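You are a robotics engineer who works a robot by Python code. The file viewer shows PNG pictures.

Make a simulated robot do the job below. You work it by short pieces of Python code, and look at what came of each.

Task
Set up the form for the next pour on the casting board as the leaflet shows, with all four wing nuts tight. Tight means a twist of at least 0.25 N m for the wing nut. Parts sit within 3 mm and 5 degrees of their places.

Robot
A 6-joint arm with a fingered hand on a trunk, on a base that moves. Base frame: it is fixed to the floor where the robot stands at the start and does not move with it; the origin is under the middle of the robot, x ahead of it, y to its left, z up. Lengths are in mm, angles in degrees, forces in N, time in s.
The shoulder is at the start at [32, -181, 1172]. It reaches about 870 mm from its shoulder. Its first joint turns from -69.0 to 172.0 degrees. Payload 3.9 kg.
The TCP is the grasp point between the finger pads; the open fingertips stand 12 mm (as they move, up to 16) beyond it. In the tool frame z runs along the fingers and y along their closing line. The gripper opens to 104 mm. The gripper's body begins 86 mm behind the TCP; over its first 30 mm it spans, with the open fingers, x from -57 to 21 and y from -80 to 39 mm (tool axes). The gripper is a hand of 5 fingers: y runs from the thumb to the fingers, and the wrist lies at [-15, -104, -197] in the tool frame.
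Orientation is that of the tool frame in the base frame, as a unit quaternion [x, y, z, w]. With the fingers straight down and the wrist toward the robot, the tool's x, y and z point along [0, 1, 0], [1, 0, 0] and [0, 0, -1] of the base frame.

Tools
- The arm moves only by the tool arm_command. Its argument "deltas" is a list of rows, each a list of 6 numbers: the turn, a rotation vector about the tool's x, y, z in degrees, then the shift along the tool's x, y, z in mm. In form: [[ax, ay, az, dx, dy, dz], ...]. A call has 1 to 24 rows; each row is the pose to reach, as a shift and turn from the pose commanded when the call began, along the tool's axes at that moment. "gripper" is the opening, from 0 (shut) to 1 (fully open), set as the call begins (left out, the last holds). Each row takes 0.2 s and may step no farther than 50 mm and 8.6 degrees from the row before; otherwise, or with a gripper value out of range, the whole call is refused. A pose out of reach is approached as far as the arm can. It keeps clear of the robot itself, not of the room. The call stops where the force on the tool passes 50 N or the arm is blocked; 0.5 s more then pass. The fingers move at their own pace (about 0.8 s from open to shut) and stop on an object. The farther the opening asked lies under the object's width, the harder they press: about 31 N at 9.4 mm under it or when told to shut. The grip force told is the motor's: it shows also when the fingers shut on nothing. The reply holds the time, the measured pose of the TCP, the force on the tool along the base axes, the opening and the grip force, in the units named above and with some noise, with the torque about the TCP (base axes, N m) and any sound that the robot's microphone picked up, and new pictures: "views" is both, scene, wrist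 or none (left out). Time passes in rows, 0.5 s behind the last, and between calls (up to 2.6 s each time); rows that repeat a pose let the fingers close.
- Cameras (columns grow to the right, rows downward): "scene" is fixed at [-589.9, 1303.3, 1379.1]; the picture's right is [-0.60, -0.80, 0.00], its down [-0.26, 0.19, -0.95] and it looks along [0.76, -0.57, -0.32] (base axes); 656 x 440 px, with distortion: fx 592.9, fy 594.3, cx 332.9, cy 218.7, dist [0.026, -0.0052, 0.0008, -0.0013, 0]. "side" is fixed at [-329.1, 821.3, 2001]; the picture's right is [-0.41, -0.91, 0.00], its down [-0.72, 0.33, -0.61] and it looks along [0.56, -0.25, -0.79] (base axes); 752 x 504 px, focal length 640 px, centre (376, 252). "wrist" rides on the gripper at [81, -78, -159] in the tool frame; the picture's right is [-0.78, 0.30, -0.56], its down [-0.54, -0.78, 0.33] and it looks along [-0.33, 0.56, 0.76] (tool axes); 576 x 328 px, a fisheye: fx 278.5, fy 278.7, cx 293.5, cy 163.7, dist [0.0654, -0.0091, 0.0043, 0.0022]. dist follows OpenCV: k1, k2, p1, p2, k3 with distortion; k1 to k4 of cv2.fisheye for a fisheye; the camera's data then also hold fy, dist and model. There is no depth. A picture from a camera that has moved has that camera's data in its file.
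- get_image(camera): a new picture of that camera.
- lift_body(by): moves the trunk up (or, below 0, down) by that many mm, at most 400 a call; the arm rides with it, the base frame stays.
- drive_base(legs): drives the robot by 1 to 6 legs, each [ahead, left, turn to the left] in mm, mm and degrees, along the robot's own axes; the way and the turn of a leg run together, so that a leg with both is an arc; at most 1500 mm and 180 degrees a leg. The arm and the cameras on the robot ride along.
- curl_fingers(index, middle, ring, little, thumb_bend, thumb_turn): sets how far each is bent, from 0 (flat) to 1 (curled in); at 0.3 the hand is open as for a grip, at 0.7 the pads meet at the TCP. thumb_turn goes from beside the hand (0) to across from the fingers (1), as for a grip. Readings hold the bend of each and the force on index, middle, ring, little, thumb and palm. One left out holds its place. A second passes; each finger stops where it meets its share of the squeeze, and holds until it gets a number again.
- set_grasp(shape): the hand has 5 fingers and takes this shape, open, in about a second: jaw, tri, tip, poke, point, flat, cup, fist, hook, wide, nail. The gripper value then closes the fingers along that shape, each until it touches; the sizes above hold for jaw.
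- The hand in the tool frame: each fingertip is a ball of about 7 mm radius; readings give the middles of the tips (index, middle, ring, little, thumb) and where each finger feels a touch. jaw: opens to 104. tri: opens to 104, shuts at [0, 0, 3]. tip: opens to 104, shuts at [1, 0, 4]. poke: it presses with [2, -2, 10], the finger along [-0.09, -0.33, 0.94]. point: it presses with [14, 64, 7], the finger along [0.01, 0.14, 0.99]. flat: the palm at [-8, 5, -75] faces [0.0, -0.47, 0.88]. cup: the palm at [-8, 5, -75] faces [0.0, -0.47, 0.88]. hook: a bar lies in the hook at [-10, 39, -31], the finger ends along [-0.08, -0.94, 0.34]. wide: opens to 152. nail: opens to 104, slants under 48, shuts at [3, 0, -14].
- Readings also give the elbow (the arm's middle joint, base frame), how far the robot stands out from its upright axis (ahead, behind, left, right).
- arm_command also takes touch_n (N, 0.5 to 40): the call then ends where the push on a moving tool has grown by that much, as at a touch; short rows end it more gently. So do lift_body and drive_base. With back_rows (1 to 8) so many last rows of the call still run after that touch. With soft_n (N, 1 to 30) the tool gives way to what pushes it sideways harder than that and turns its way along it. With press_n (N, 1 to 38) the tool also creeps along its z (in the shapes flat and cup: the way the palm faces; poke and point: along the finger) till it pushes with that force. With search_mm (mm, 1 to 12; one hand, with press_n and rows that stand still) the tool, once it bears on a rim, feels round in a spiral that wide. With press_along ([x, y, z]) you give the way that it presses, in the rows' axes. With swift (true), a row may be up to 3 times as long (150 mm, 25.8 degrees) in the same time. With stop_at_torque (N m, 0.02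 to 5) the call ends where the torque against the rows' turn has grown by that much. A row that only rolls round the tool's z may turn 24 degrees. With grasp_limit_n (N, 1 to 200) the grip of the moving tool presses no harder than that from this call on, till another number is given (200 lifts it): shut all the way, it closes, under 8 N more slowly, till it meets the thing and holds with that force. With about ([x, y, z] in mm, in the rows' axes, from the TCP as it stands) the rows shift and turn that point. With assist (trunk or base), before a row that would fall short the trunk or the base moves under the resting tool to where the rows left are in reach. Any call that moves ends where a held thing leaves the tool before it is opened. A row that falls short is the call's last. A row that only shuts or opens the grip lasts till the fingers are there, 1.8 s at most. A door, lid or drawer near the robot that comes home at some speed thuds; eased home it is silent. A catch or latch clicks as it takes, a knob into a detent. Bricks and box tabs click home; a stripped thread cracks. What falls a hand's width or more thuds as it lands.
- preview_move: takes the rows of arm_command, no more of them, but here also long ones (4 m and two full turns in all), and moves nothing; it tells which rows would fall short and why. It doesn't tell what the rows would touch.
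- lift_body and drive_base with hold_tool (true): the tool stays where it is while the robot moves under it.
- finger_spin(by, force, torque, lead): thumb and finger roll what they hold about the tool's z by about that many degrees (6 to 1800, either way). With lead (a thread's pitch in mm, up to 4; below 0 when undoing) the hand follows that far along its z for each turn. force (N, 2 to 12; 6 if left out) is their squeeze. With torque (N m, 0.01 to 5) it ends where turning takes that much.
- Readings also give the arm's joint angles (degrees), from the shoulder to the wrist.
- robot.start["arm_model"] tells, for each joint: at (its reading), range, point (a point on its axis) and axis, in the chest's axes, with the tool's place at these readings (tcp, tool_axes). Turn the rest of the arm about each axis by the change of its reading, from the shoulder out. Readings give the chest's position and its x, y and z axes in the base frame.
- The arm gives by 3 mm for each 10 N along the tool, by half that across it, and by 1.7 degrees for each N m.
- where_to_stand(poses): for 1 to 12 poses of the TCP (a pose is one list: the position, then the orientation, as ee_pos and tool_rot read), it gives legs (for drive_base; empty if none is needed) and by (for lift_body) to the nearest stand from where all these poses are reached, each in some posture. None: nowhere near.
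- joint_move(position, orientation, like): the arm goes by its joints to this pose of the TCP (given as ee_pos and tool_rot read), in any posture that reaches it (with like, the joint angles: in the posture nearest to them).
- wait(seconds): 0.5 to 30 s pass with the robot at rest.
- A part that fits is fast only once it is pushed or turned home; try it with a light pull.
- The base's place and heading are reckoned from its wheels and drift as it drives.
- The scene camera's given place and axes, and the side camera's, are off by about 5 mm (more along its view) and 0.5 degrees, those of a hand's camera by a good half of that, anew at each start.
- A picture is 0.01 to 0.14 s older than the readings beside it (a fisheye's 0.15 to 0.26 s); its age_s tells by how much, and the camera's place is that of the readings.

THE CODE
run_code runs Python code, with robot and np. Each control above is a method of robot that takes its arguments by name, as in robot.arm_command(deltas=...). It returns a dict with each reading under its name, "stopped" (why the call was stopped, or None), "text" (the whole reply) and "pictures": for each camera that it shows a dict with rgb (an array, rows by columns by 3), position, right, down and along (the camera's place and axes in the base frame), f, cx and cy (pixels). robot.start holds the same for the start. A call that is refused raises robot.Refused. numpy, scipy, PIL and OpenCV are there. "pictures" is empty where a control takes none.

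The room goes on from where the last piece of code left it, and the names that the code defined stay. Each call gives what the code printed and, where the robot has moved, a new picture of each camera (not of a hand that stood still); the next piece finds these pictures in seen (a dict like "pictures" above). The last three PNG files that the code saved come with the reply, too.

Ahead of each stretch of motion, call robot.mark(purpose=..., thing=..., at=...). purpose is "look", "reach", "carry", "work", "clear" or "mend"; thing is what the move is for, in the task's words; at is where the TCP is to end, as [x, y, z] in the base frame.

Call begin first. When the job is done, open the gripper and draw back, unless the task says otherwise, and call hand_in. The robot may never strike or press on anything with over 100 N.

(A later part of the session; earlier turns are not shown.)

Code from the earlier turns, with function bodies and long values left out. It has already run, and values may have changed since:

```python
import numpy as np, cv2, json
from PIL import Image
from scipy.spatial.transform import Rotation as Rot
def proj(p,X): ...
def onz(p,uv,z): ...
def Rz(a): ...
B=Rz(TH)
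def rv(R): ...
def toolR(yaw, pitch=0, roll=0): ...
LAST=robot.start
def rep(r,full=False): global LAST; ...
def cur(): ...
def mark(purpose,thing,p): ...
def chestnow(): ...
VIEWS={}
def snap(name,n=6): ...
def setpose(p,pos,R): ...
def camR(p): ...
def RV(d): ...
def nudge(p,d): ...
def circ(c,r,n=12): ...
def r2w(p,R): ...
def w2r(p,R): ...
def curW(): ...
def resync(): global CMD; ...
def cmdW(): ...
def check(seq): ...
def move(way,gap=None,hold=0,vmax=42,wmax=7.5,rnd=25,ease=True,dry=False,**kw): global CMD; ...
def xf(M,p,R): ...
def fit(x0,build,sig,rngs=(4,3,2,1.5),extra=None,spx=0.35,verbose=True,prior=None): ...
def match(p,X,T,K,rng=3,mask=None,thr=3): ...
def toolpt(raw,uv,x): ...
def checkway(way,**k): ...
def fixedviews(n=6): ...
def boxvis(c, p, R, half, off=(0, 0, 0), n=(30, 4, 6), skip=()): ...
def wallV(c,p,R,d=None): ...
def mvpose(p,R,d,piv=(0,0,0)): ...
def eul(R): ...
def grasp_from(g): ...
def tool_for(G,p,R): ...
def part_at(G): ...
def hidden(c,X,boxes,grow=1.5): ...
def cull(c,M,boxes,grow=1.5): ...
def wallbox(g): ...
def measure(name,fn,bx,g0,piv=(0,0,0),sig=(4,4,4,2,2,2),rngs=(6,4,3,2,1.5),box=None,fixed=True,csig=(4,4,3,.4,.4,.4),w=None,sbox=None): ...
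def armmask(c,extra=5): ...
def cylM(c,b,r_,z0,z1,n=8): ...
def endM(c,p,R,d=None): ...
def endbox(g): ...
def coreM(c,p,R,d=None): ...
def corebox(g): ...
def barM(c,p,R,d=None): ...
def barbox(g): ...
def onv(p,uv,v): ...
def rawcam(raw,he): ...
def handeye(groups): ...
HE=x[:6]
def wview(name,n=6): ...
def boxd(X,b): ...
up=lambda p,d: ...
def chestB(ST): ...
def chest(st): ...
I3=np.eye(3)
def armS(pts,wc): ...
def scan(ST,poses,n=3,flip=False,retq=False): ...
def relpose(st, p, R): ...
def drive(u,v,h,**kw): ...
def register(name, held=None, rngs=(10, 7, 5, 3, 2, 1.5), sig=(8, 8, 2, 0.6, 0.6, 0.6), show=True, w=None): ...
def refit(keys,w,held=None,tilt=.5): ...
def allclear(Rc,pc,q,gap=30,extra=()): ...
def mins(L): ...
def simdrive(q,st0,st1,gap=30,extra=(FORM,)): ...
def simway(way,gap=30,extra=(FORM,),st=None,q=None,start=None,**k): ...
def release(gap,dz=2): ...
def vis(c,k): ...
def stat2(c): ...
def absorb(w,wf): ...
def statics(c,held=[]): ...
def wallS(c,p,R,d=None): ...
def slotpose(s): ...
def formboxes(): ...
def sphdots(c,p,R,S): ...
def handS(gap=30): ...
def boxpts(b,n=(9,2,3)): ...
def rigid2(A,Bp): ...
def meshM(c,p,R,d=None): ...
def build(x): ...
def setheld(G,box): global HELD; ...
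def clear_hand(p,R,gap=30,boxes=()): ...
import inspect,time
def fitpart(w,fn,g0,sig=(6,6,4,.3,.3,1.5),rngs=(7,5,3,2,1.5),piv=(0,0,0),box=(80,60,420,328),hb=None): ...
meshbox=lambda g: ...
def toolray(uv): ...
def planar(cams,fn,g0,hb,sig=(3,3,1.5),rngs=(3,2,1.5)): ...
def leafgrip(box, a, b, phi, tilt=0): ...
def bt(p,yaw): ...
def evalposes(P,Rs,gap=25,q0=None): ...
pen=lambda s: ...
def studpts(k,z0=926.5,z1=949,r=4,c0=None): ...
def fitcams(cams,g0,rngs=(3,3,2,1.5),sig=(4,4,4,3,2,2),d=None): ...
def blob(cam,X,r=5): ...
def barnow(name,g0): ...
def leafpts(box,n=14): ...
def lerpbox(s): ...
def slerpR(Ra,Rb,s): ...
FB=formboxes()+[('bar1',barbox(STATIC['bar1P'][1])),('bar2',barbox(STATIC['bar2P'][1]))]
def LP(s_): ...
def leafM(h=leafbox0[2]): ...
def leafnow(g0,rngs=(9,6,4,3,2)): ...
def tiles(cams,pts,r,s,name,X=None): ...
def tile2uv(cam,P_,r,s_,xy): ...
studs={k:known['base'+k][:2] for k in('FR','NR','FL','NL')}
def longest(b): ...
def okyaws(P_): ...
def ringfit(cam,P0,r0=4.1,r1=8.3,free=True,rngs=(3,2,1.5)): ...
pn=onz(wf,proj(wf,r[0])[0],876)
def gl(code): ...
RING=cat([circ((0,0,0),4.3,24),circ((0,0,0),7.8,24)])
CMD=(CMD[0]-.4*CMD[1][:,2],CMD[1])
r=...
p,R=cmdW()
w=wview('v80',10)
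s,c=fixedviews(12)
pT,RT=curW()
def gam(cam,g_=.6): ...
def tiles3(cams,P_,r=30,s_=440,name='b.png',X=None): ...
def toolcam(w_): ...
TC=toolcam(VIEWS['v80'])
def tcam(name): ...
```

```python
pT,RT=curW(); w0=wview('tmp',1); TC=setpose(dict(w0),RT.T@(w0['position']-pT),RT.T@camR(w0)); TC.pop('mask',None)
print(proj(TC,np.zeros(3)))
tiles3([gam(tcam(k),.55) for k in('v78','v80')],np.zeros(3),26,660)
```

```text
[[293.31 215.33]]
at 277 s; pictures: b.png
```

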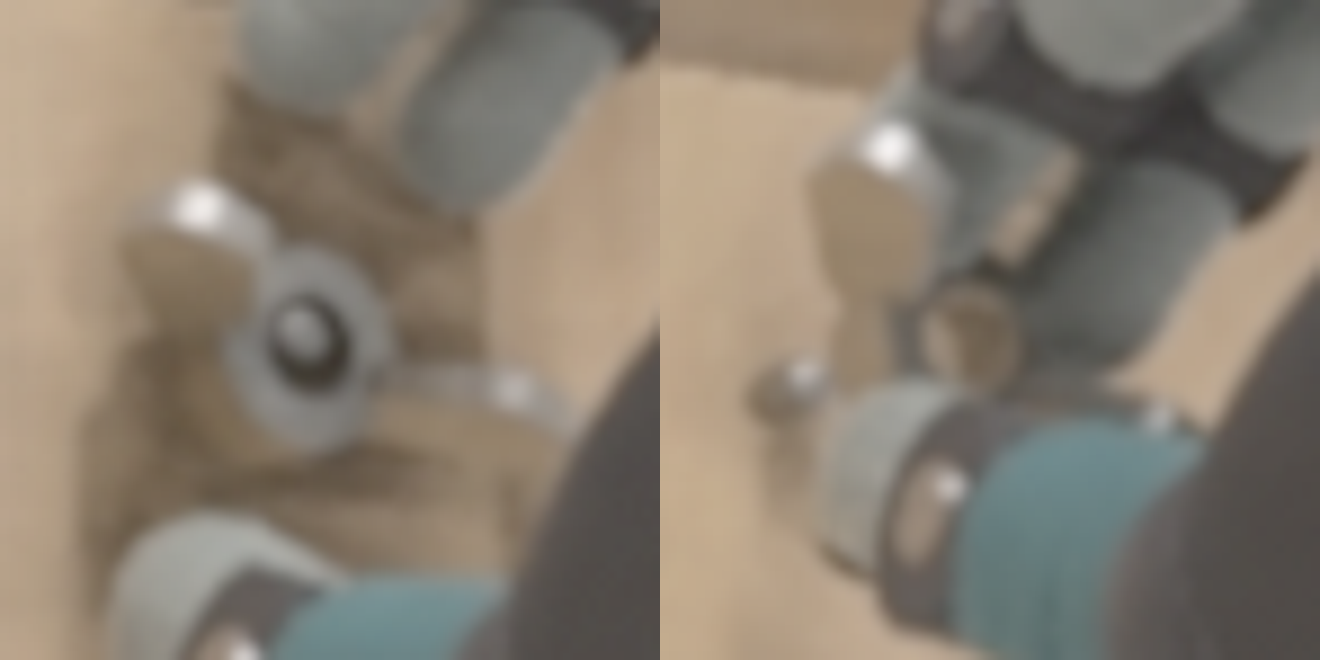

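```python
def tuv(xy,r=26,s_=660): return tile2uv(TC,np.zeros(3),r,s_,xy)
for nm,xy in (('upright',(308,343)),('gripped',(310,338))): print(nm,[onz(TC,tuv(xy),z).round(1) for z in(-1,0,1,2)])
Rc,pc=chestnow()
for k in studs:
    ys=np.arange(-120,151,10); q_,sv,mg,cl,hc=evalposes([np.array([*studs[k],961.])]*len(ys),[toolR(y_) for y_ in ys]); print(k,' '.join('%d:%d/%d'%(y_,a,b) for y_,a,b in zip(ys,sv,mg) if a>0))
R=toolR(75); ps=np.array([*studs['FR'],975.])
way=[(np.array([590,10,975.]),toolR(70)),(np.array([640,140,990.]),R),(ps,R)]
o,q=simway(way,10,extra=FB); print(o,q); assert o['sv']>28 and min(o['eR'],o['far'],o['bar2'])>15
move(way,hold=3)
wf,_=measure('v81',None,None,None)
pT,RT=curW(); s,c=fixedviews(12)
tiles3([gam(wf),s,c],ps-[0,0,12],X=[(studpts('FR'),(255,0,0))])
```

```text
upright [array([ 2.8, -2.2, -1. ]), array([ 2.3, -1.7,  0. ]), array([ 1.8, -1.2,  1. ]), array([ 1.2, -0.7,  2. ])]
gripped [array([ 2.8, -1.7, -1. ]), array([ 2.2, -1.3,  0. ]), array([ 1.7, -0.8,  1. ]), array([ 1.2, -0.3,  2. ])]
FR -90:0/2 -80:41/21 -70:59/22 -60:73/25 -50:83/28 -40:91/31 -30:96/34 -20:100/36 -10:101/39 0:102/41 10:100/42 20:96/43 30:90/43 40:82/42 50:73/39 60:63/36 70:50/32 80:32/28
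NR -70:104/1 -60:99/5 -50:94/10 -40:88/14 -30:82/17 -20:76/20 -10:69/22 0:63/20 10:57/18 20:53/17 30:49/18 40:47/18 50:46/20 60:46/22 70:48/26 80:52/29 90:57/33 100:62/28 110:67/19 120:71/9 130:74/1
FL -60:2/3 -50:43/19 -40:60/19 -30:73/20 -20:82/21 -10:89/23 0:95/24 10:98/26 20:100/28 30:96/31 40:88/33 50:78/35 60:66/36 70:50/37 80:26/33
NL -80:100/0 -70:104/3 -60:107/2 -50:108/2 -40:105/1 -30:100/1 -20:95/2 -10:92/3 0:90/6 10:87/9 20:85/12 30:82/16 40:79/21 50:78/24 60:77/22 70:79/20 80:81/18 90:85/14 100:88/10 110:91/5 120:92/0
{'leaf': 137, 'room': 136, 'table': 38, 'far': 37, 'near': 127, 'eR': 45, 'eL': 191, 'coreP': 75, 'sFL': 118, 'sFR': 16, 'sNL': 226, 'sNR': 170, 'bar1': 111, 'bar2': 24, 'armroom': 180, 'arm': 144, 'sv': 41, 'mg': 26, 'err': 0} [ 47.47  31.01  52.18  54.3  -86.75 -63.19]
rows 11 sv 43 margin 26 elbow z 1153 vmin -67 dq 7 q [ 47.  31.  52.  54. -87. -63.]
t 278.8 stop None | tcp [655.6 192.7 975.7] yaw 76.1 z [0.002, -0.001, -1.0] F [-0.2  0.3 -0.7] M [-0.03  0.03 -0.01] gap 5.4 gf 10.0 ff [4.7, 8.0, 0.1, 0.1, 9.9, 0.1]
   > mean force: [0.21, 0.54, -0.26]
   > touch: [[5.8, 6.0, 4.0], [-6.6, 5.4, 4.7], -, -, [0.2, -8.3, 2.6]]
   > joints allow a turn about the tool's z of: [160.0, -10.0]
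cam [ 1.41  1.99  0.61 -0.34  0.38  0.37] sd [0.3  0.16 0.15 0.05 0.06 0.04]
at 279 s; pictures: scene, wrist, side, a.png, b.png
```

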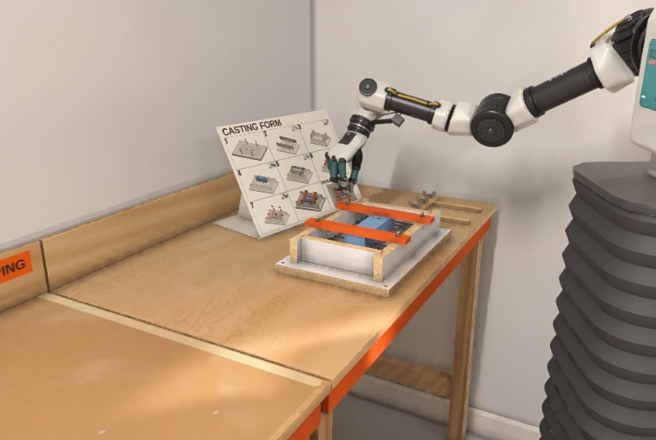

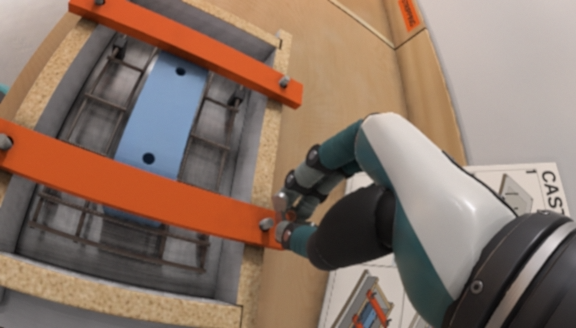

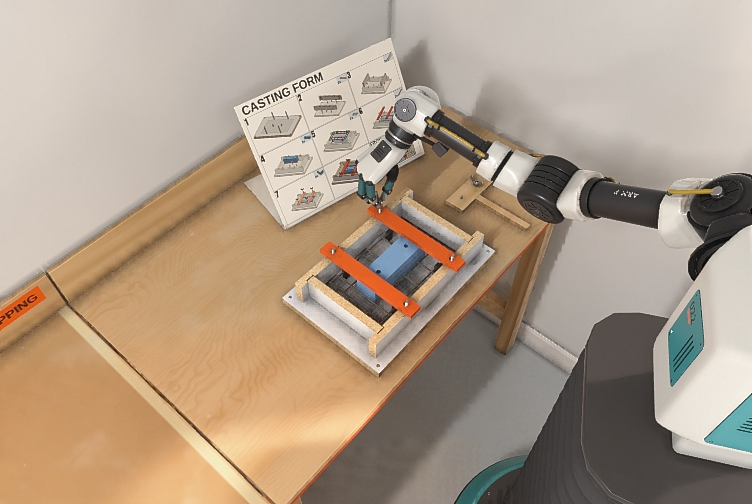

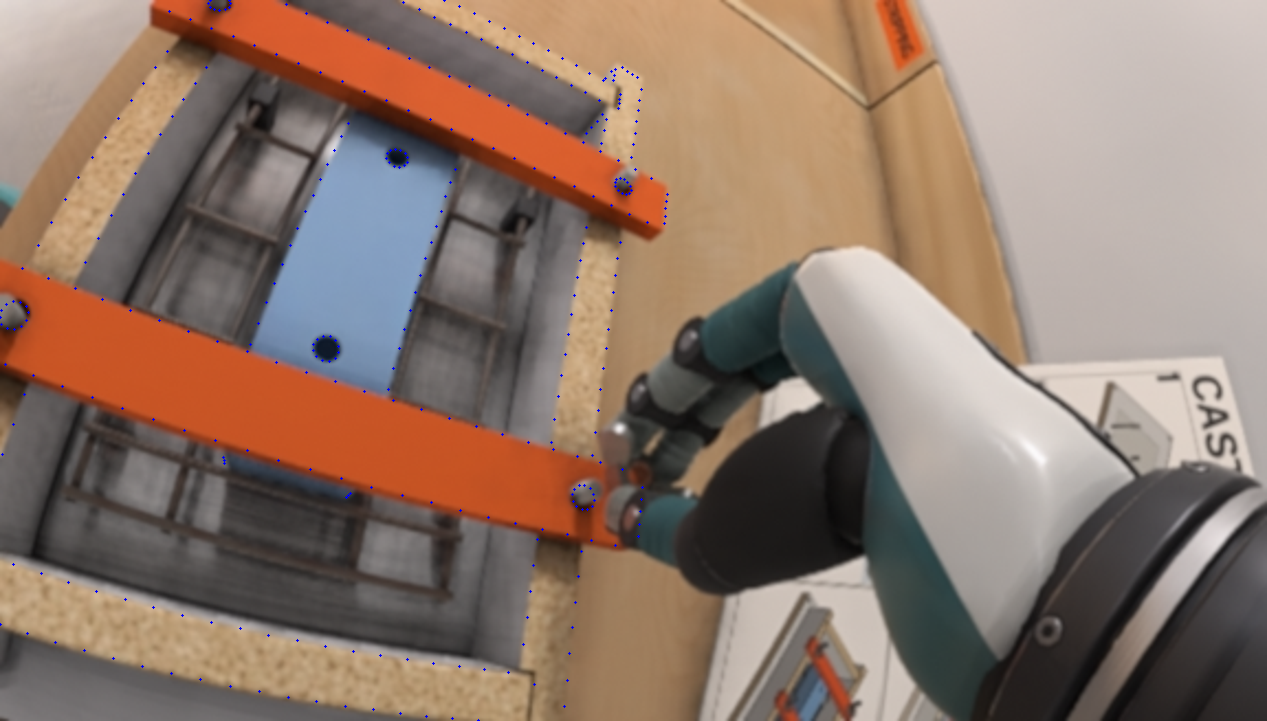

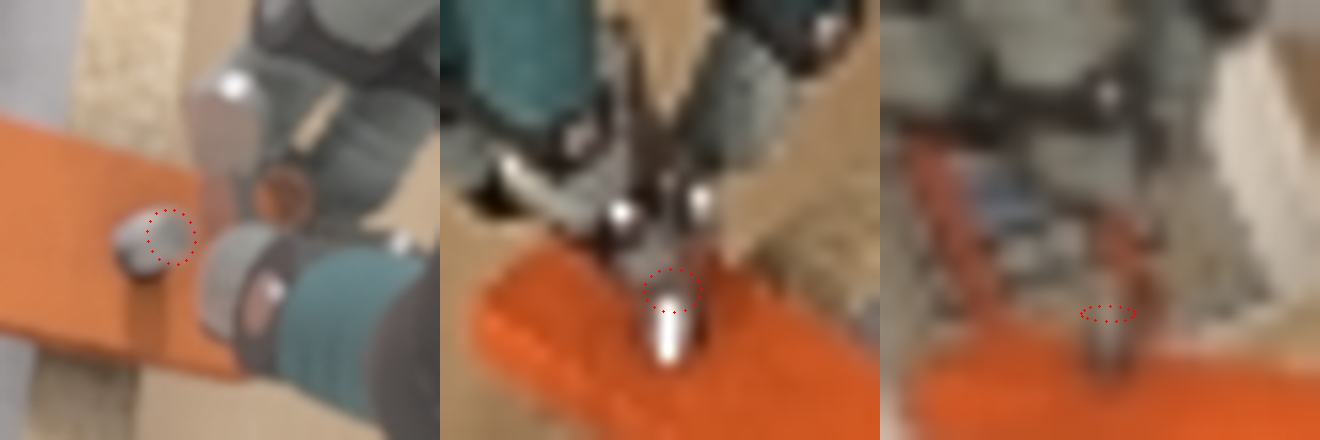

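```python
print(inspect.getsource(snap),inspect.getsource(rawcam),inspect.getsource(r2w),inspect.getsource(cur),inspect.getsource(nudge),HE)
for k in('v77','v78','v79','v80','v81','tmp'):
    raw=VIEWS[k]['raw'] if 'raw' in VIEWS[k] else None
    if raw is None: continue
    pos,Rr=rawcam(raw,HE); ee=raw['ee']; c_=setpose(dict(raw),pos,Rr); print(k,(ee[1].T@(pos-ee[0])).round(2),proj(c_,ee[0]).round(2),raw['age_s'])
```

```text
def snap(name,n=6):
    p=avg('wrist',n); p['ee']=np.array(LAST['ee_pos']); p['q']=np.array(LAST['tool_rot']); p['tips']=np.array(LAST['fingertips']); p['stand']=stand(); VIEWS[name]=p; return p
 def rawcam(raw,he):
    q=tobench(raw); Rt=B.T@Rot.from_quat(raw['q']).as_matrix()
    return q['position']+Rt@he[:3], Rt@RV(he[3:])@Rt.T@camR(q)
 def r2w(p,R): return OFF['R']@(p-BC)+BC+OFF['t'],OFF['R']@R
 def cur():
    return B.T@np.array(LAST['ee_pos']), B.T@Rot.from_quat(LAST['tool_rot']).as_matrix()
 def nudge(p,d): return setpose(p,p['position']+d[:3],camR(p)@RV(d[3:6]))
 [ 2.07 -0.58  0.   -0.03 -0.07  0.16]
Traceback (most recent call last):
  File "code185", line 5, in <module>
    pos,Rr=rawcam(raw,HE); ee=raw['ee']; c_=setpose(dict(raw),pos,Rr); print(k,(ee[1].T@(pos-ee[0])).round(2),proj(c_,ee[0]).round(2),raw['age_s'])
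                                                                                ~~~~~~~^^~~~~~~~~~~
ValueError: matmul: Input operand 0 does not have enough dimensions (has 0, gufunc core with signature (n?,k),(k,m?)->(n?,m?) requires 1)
at 279 s; pictures: none, as the robot has not moved
```

```python
for k in('v27','v28','v77','v78','v79','v80','v81','tmp'):
    raw=VIEWS[k].get('raw')
    if raw is None: print(k,'no raw'); continue
    pos,Rr=rawcam(raw,HE); e0=B.T@raw['ee']; e1=B.T@Rot.from_quat(raw['q']).as_matrix(); c_=setpose(dict(raw),pos,Rr)
    print(k,(e1.T@(pos-e0)).round(2),proj(c_,e0).round(2),raw['age_s'],np.degrees(rv(camR(TC).T@e1.T@Rr)).round(2))
v=VIEWS['v78']; print(proj(v,pn),proj(v,[570.46,-41.25,874.18]),tile2uv(v,pn,35,800,(391,412)),tuv((308,343)))
```

```text
v27 [  83.08  -80.1  -160.68] [[291.45 213.72]] 0.229 [-0.02  0.    0.03]
v28 [  84.02  -79.51 -158.28] [[293.53 214.71]] 0.25 [0.04 0.14 0.1 ]
v77 [  82.26  -78.31 -159.03] [[290.35 214.84]] 0.245 [-0.04  0.14 -0.06]
v78 [  82.    -78.17 -159.43] [[289.94 215.7 ]] 0.228 [0.11 0.09 0.  ]
v79 [  82.1   -78.26 -159.43] [[289.98 215.7 ]] 0.231 [ 0.12  0.12 -0.  ]
v80 [  83.84  -78.86 -158.72] [[293.31 215.33]] 0.233 [0. 0. 0.]
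v81 [  83.17  -78.59 -158.95] [[291.72 215.9 ]] 0.239 [ 0.13  0.09 -0.09]
tmp [  83.84  -78.86 -158.72] [[293.31 215.33]] 0.233 [0. 0. 0.]
[[292.45 214.99]] [[289.94 215.7 ]] [290.35 216.03] [290.03 215.96]
at 279 s; pictures: none, as the robot has not moved
```

```python
Rn=camR(TC)@RV(np.array([.07,.09,-.02])); TC=setpose(dict(TC),np.array([83.07,-78.58,-159.]),Rn); TC.pop('mask',None)
def tool_of(cam):
    Rt=camR(cam)@camR(TC).T; return cam['position']-Rt@TC['position'],Rt
def holefit(name,z,uv0=(290.2,215.6)):
    cam=tcam(name); Pz=onz(TC,np.array(uv0),z)
    x,sd=fit(np.zeros(2),lambda x:[(cam,xf(circ((0,0,0),4.3,20),Pz+[x[0],x[1],0],I3))],[1,1],rngs=(1.5,1.2,1),verbose=False); return Pz+[x[0],x[1],0]
zh=0.3; hole=holefit('v81',zh); print('hole',hole)
pT,RT=tool_of(wf); print('tcp by camera',pT,'by reading',curW()[0],'cmd',cmdW()[0])
tiles3([gam(tcam('v81'),.55),gam(tcam('v80'),.55)],np.zeros(3),26,660,X=[(xf(RING,hole,I3)[0],(255,0,0)),((studpts('FR')-pT)@RT,(0,255,0))])
```

```text
hole [ 0.69 -0.57  0.3 ]
tcp by camera [653.13 170.81 977.  ] by reading [650.7  169.63 976.01] cmd [651.4 170.  975. ]
at 279 s; pictures: b.png
```

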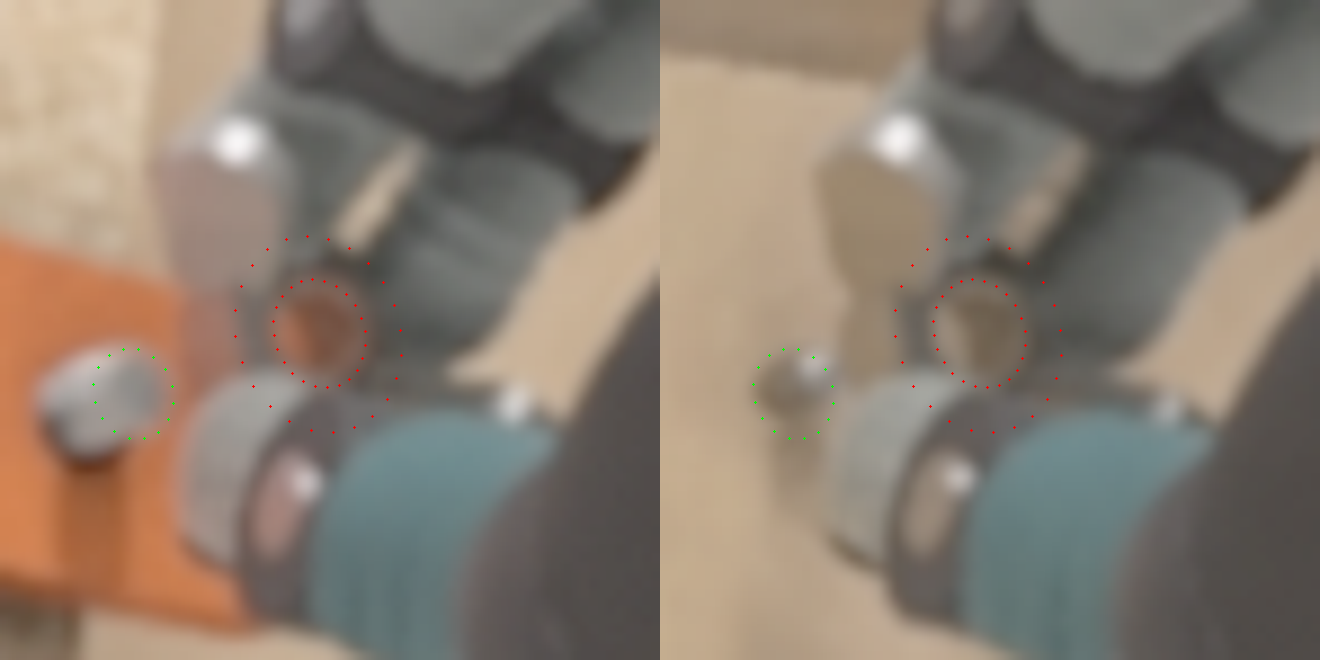

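```python
pT,RT=tool_of(wf); st_=onz(wf,tuv((123,389)),949); nb=np.array([.7,-.9,11.8]); d=st_-(pT+RT@nb); print('stud',st_,'needed',d)
p,R=cmdW(); e0=curW()[0]-p
move([(p+[d[0],d[1],d[2]+7],R),(p+[d[0],d[1],d[2]+3],R)],vmax=6,rnd=1,hold=3)
wf,_=measure('v82',None,None,None); pT,RT=tool_of(wf); print('left',st_-(pT+RT@nb),holefit('v82',zh))
tiles3([gam(tcam('v82'),.55)],np.zeros(3),26,660,X=[(xf(RING,hole,I3)[0],(255,0,0)),((studpts('FR',c0=st_)-pT)@RT,(0,255,0))])
```

```text
stud [650.27 170.21 949.  ] needed [ -2.02   0.09 -16.19]
rows 7 sv 45 margin 29 elbow z 1161 vmin 95 dq 2 q [ 46.  31.  52.  55. -85. -64.]
t 280.5 stop None | tcp [654.4 193.  962.3] yaw 76.1 z [0.002, -0.001, -1.0] F [ 0.7  0.  -0.1] M [ 0.01  0.02 -0.03] gap 5.3 gf 10.3 ff [4.7, 7.3, 0.0, 0.0, 9.6, 0.0]
   > mean force: [0.24, 0.19, 0.14]
   > touch: [[5.4, 4.7, 4.1], [-5.8, 3.5, 4.9], -, -, [0.3, -7.5, 2.9]]
   > joints allow a turn about the tool's z of: [160.0, -10.0]
cam [ 0.86  1.47  1.2  -0.42  0.52  0.17] sd [0.3  0.15 0.14 0.05 0.06 0.04]
left [-0.99  0.86 -4.11] [ 0.78 -0.57  0.3 ]
at 281 s; pictures: scene, wrist, side, a.png, b.png
```

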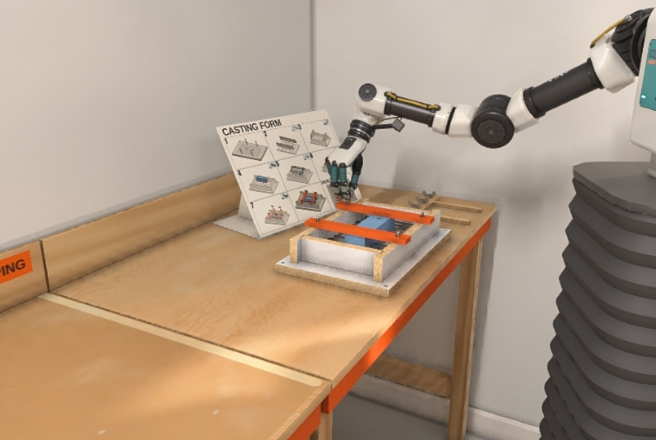

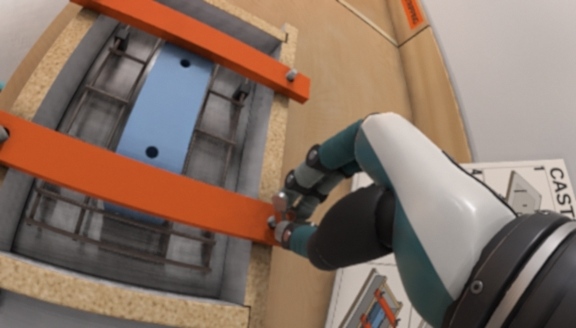

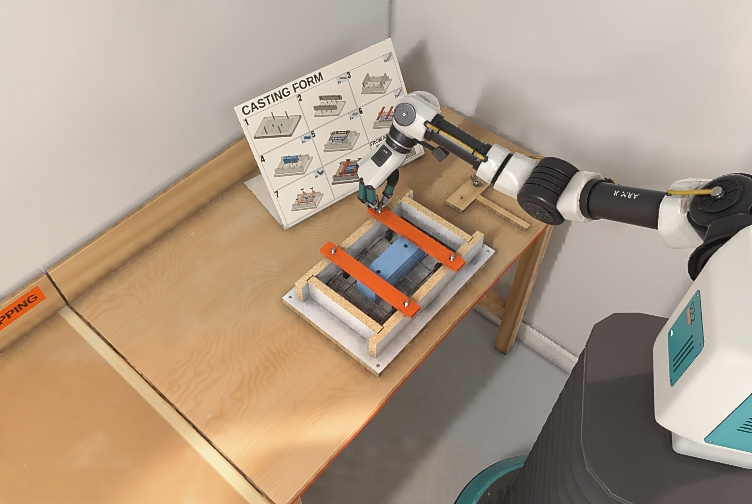

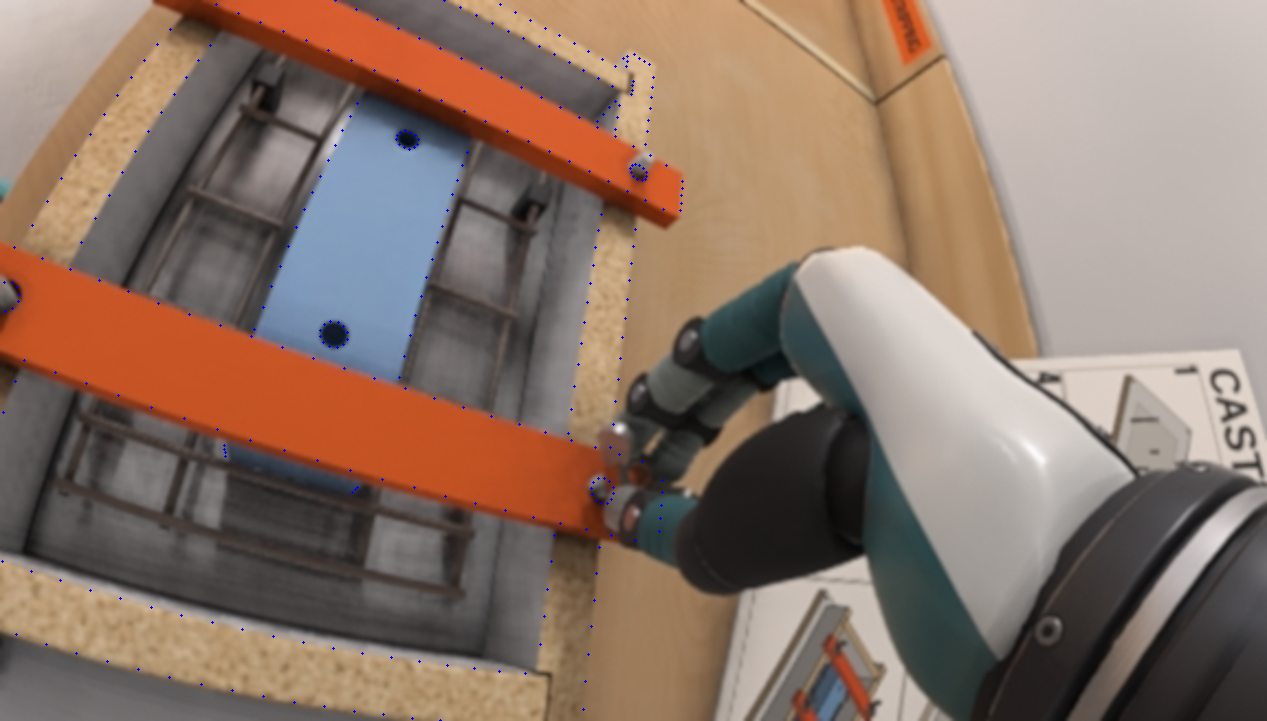

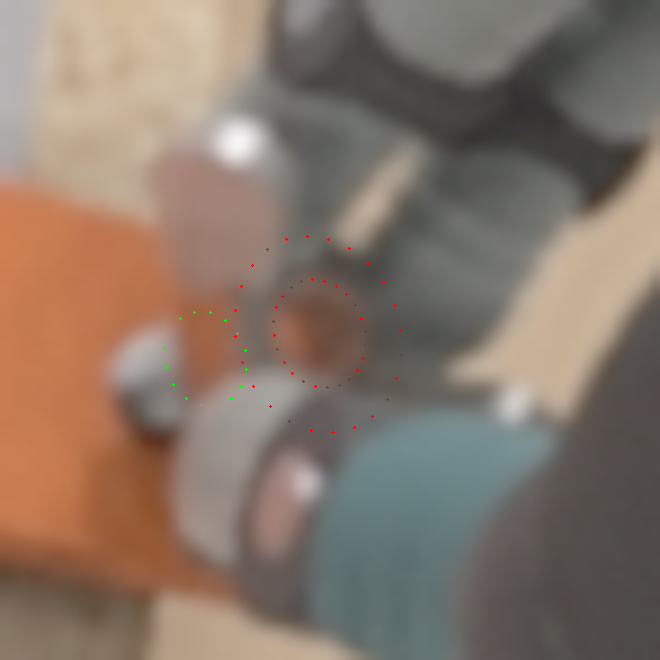

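```python
p,R=cmdW(); d=np.array([-.7,.7,0])
move([(p+d+[0,0,-1],R),(p+d+[0,0,-11],R)],vmax=1.2,rnd=0,ease=False,touch_n=2)
r=rep(robot.wait(seconds=.5))
wf,_=measure('v83',None,None,None); pT,RT=tool_of(wf); print('left',st_-(pT+RT@nb),holefit('v83',zh),'tcp',pT)
s,c=fixedviews(12)
tiles3([gam(tcam('v83'),.55)],np.zeros(3),26,660,X=[(xf(RING,hole,I3)[0],(255,0,0)),((studpts('FR',c0=st_)-pT)@RT,(0,255,0))])
tiles3([s,c],np.array([*studs['FR'],955]),22,600,'c.png',X=[(studpts('FR'),(0,255,0))])
```

```text
rows 10 sv 43 margin 30 elbow z 1160 vmin 96 dq 1 q [ 46.  30.  50.  55. -84. -65.]
t 283.1 stop stopped in row 10: the force on the tool changed by as much as was asked; the commanded pose now lies on the row's line, as far along as the tool got | tcp [653.9 193.7 951.8] yaw 76.1 z [0.002, -0.001, -1.0] F [-0.5  0.4  0.5] M [0.02 0.06 0.  ] gap 5.2 gf 10.1 ff [5.2, 6.0, 0.0, 0.1, 10.4, 0.0]
   > touch: [[7.2, 4.7, 3.0], [-5.9, 3.4, 3.3], -, -, [1.7, -8.2, 4.1]]
   > joints allow a turn about the tool's z of: [160.0, -10.0]
   > stopped in row 10: the force on the tool changed by as much as was asked; the commanded pose now lies on the row's line, as far along as the tool got
t 283.6 stop None | tcp [654.  193.6 951.9] yaw 76.1 z [0.002, -0.001, -1.0] F [-1.7 -0.1  0.6] M [ 0.01 -0.   -0.02] gap 5.2 gf 9.5 ff [5.2, 5.9, 0.1, 0.1, 10.3, 0.0]
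   > mean force: [-0.63, -0.51, 0.52]
   > touch: [[7.1, 4.5, 3.9], [-6.3, 3.2, 4.1], -, -, [1.8, -9.7, 4.4]]
cam [ 0.35  0.65  0.61 -0.33  0.52  0.26] sd [0.29 0.14 0.14 0.05 0.06 0.04]
left [-0.92  0.48  6.1 ] [ 0.92 -0.7   0.3 ] tcp [652.01 170.42 954.7 ]
at 284 s; pictures: scene, wrist, side, a.png, b.png, c.png
```

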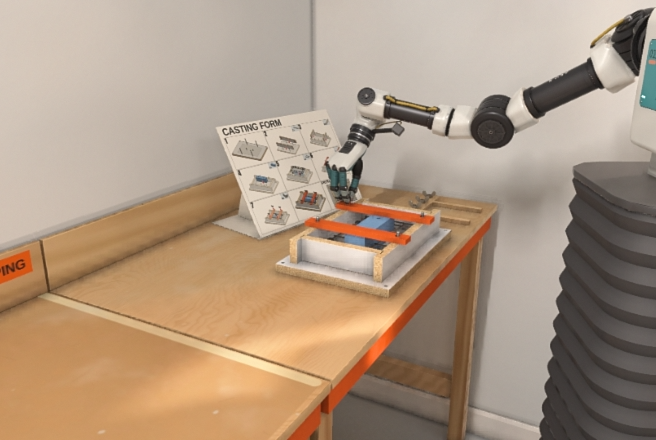

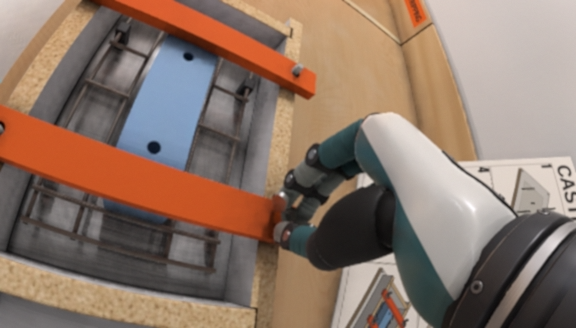

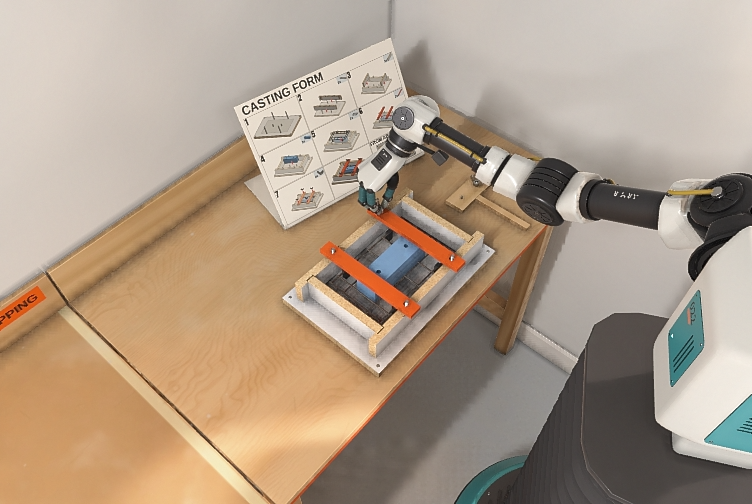

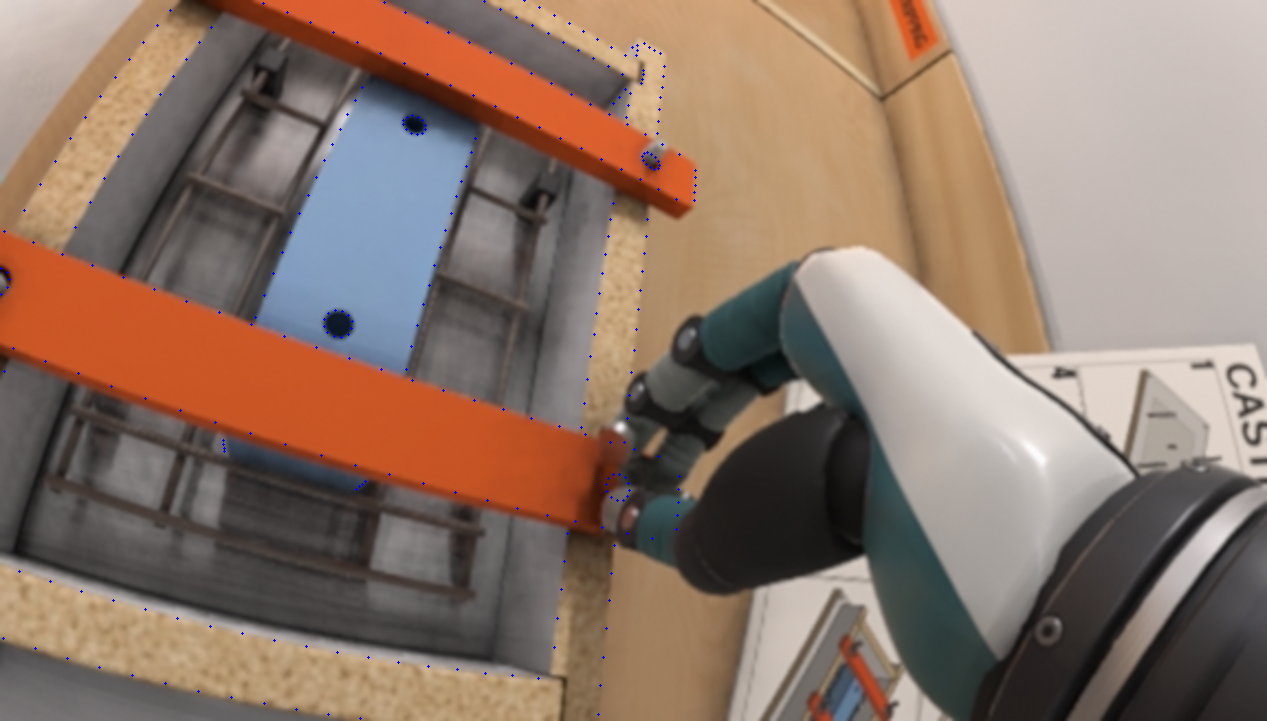

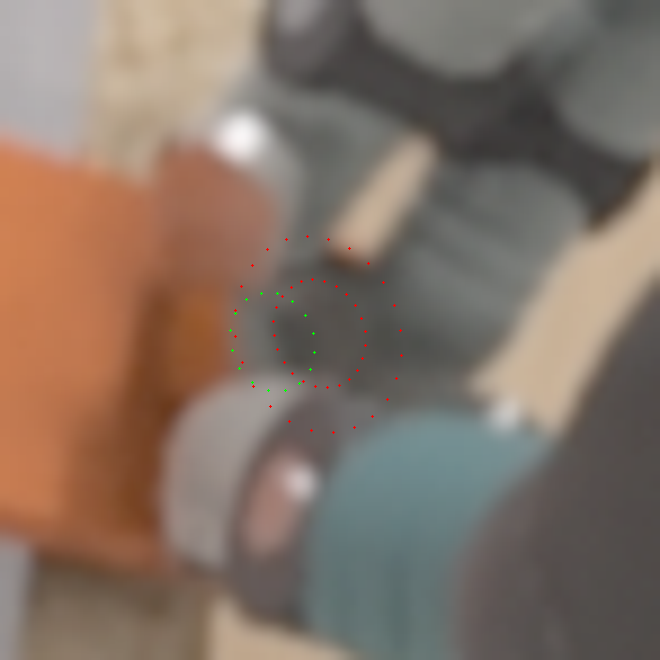

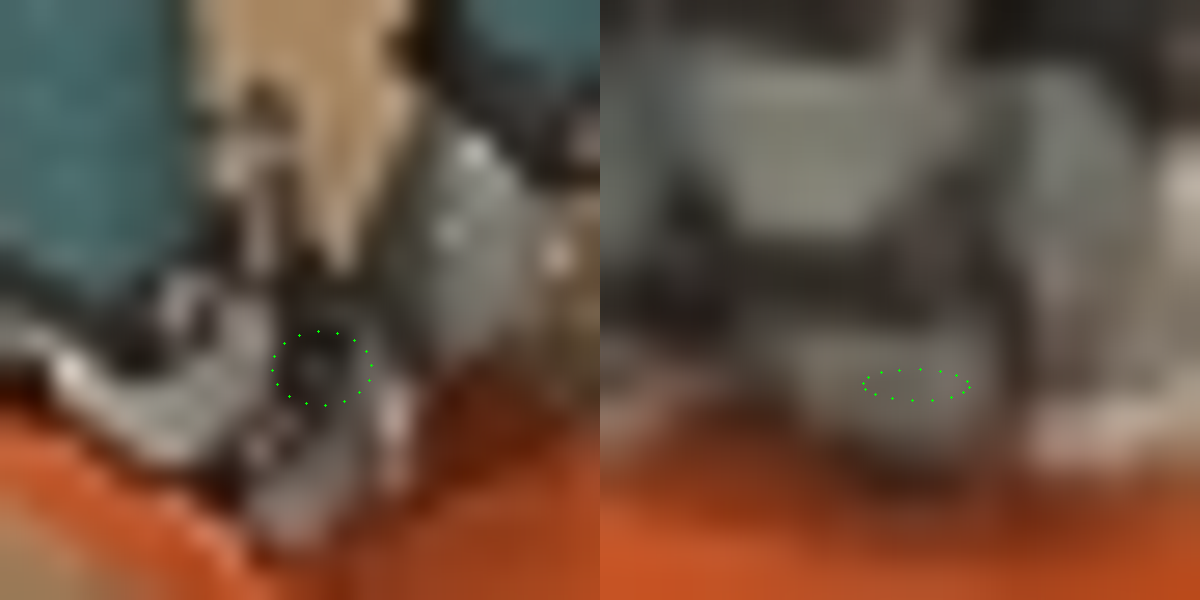

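```python
mark('work','wing nut',pT)
def roll(total,step=12,hold=0,**kw):
    n=int(np.ceil(abs(total)/step)); a=np.linspace(0,total,n+1)[1:]
    rows=[[0,0,float(x),0,0,0] for x in a]; rows+=[rows[-1]]*hold
    p,R=cmdW(); seq=[w2r(p,R@Rz(x)) for x in a]; c_=check(seq); print(c_); assert 'FAIL' not in c_
    r=rep(robot.arm_command(deltas=rows,**kw)); resync(); return r
z0=curW()[0][2]
r=roll(145,press_n=2,soft_n=3,stop_at_torque=.15)
print(curW()[0],z0,r['fingertips'])
wf,_=measure('v84',None,None,None); pT,RT=tool_of(wf); print('tcp',pT,np.degrees(np.arccos(-RT[2,2])))
s,c=fixedviews(12)
tiles3([gam(tcam('v84'),.55)],np.zeros(3),26,660,X=[(xf(RING,hole,I3)[0],(255,0,0)),((studpts('FR')-pT)@RT,(0,255,0))])
tiles3([s,c],np.array([*studs['FR'],955]),30,600,'c.png',X=[(studpts('FR'),(0,255,0))])
```

```text
rows 13 sv 60 margin 24 elbow z 1075 vmin 74 dq 14 q [ 48.   9.  43. -31. -91.  91.]
t 286.7 stop None | tcp [653.6 192.5 951.9] yaw -69.0 z [0.008, -0.002, -1.0] F [-0.6 -1.8  1.5] M [-0.05  0.02  0.04] gap 5.1 gf 9.9 ff [6.1, 8.5, 0.0, 0.0, 10.2, 0.1]
   > touch: [[5.5, 6.6, 2.7], [-6.5, 3.6, 5.9], -, -, [-0.1, -7.9, 4.0]]
   > joints allow a turn about the tool's z of: [20.0, -150.0]
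[648.75 169.46 952.21] 952.207266900546 [[8.3, 9.1, 3.4], [-9.3, 8.1, 4.2], [-25.2, -4.8, -66.6], [-36.7, -5.0, -70.9], [-1.0, -13.4, 2.5]]
cam [ 0.65 -0.27 -1.01  0.62 -0.81 -2.37] sd [0.43 0.77 0.56 0.21 0.16 0.09]
tcp [652.09 168.94 950.95] 0.3753616950416561
at 287 s; pictures: scene, wrist, side, a.png, b.png, c.png
```

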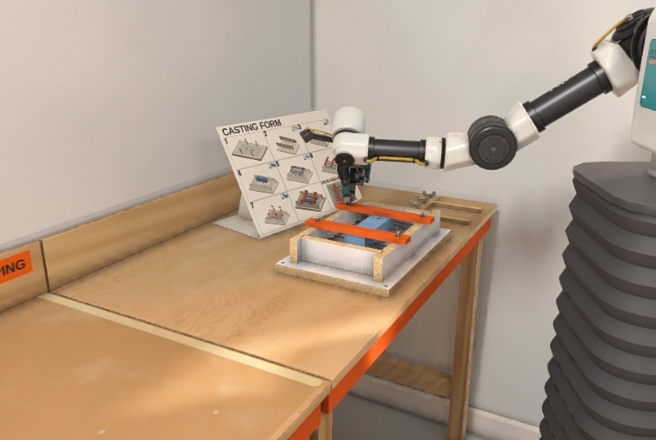

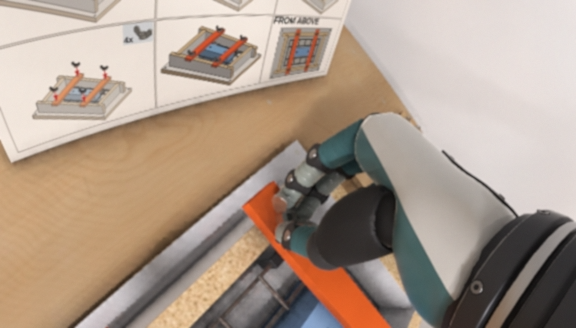

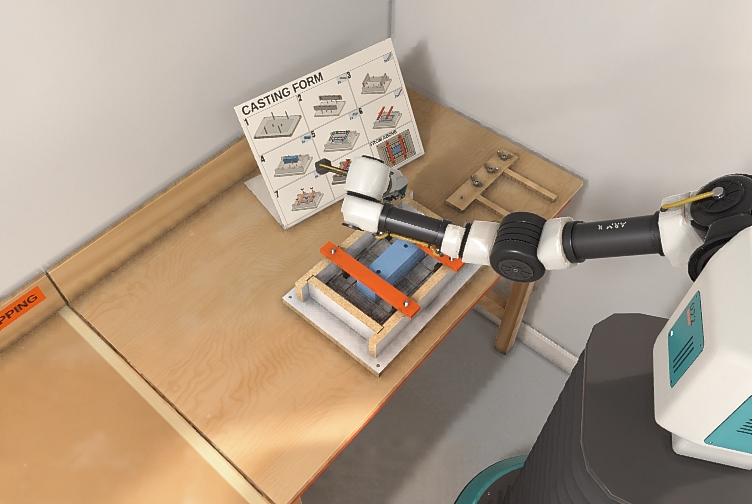

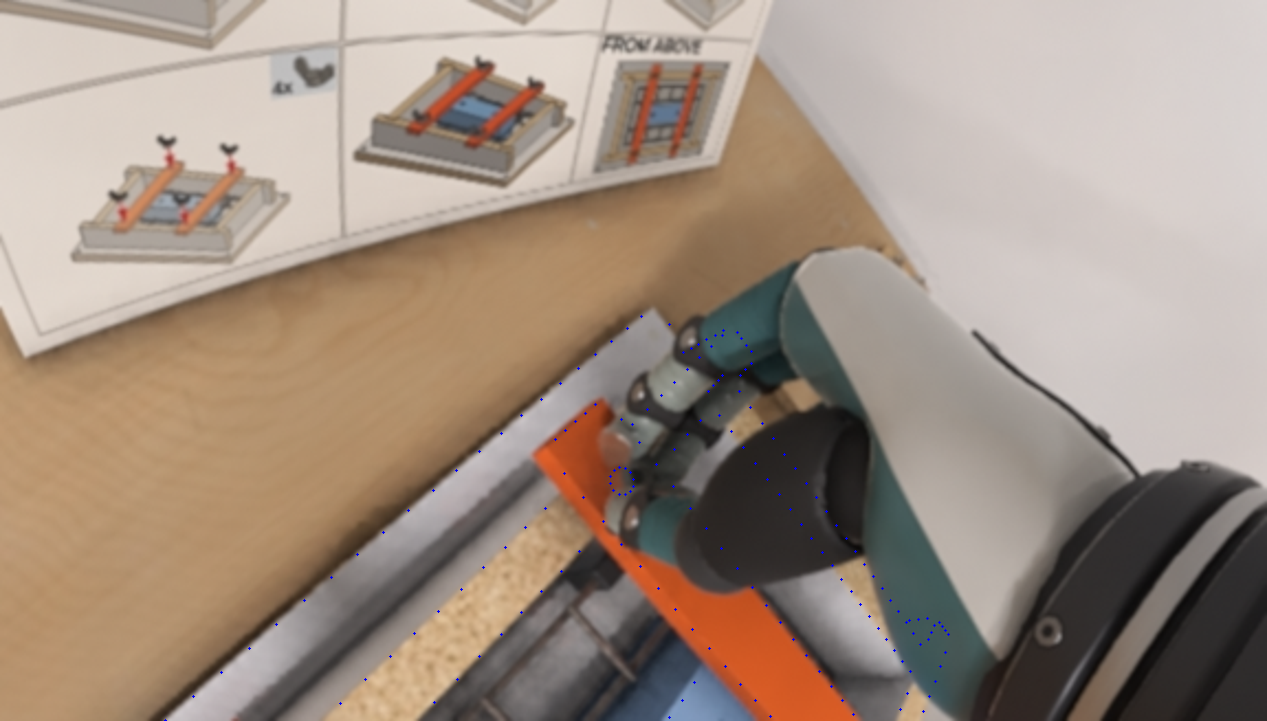

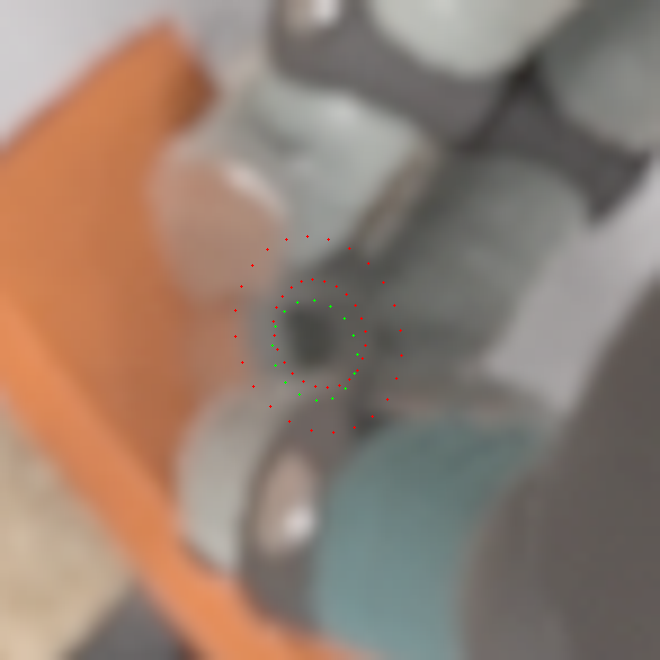

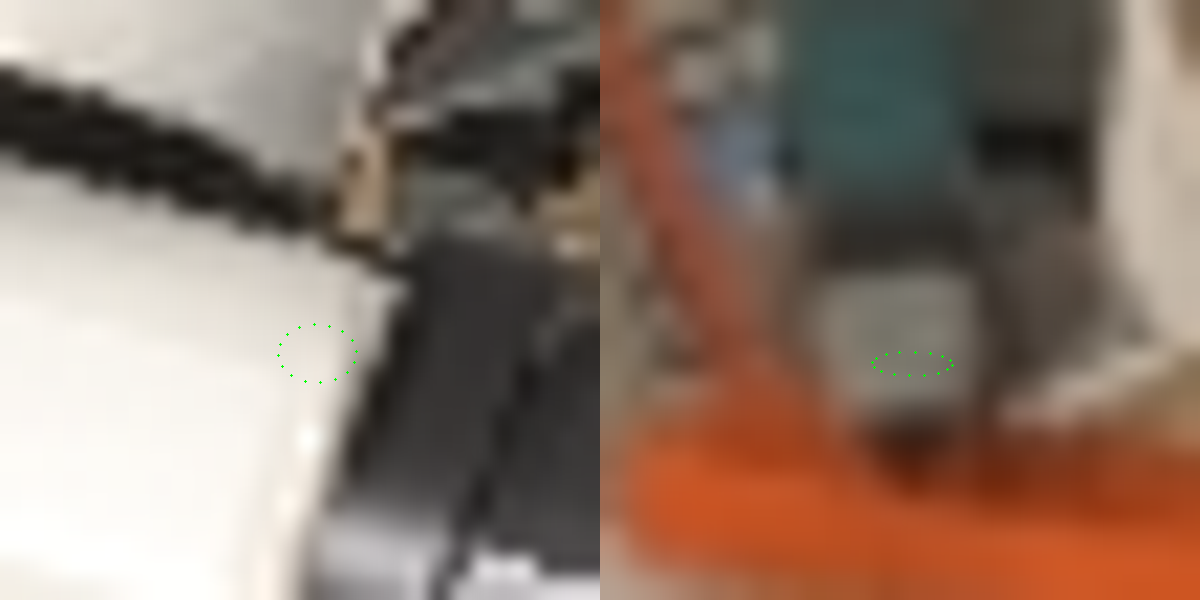

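```python
p,R=cmdW()
r=move([(up(p,4),R)],vmax=1,ease=False,hold=2,touch_n=3.5)
print(curW()[0]-p,r['fingertips'])
```

```text
rows 6 sv 62 margin 23 elbow z 1136 vmin 218 dq 0 q [ 47.   9.  44. -31. -92.  90.]
t 288.1 stop stopped in row 5: the force on the tool changed by as much as was asked; the commanded pose now lies on the row's line, as far along as the tool got | tcp [653.7 192.1 952.5] yaw -68.7 z [-0.0, -0.004, -1.0] F [-0.7 -1.8 -0.1] M [ 0.   -0.01  0.02] gap 4.6 gf 10.3 ff [5.6, 7.1, 0.1, 0.0, 8.8, 0.0]
   > touch: [[5.7, 6.3, 4.6], [-6.0, 4.0, 4.3], -, -, [1.6, -6.7, 2.6]]
   > joints allow a turn about the tool's z of: [20.0, -150.0]
   > stopped in row 5: the force on the tool changed by as much as was asked; the commanded pose now lies on the row's line, as far along as the tool got
[ 0.05 -0.36  0.6 ] [[9.3, 9.1, 3.8], [-9.3, 8.1, 4.2], [-25.2, -4.8, -66.6], [-36.7, -5.0, -70.9], [-0.5, -12.8, 3.1]]
at 288 s; pictures: scene, wrist, side
```

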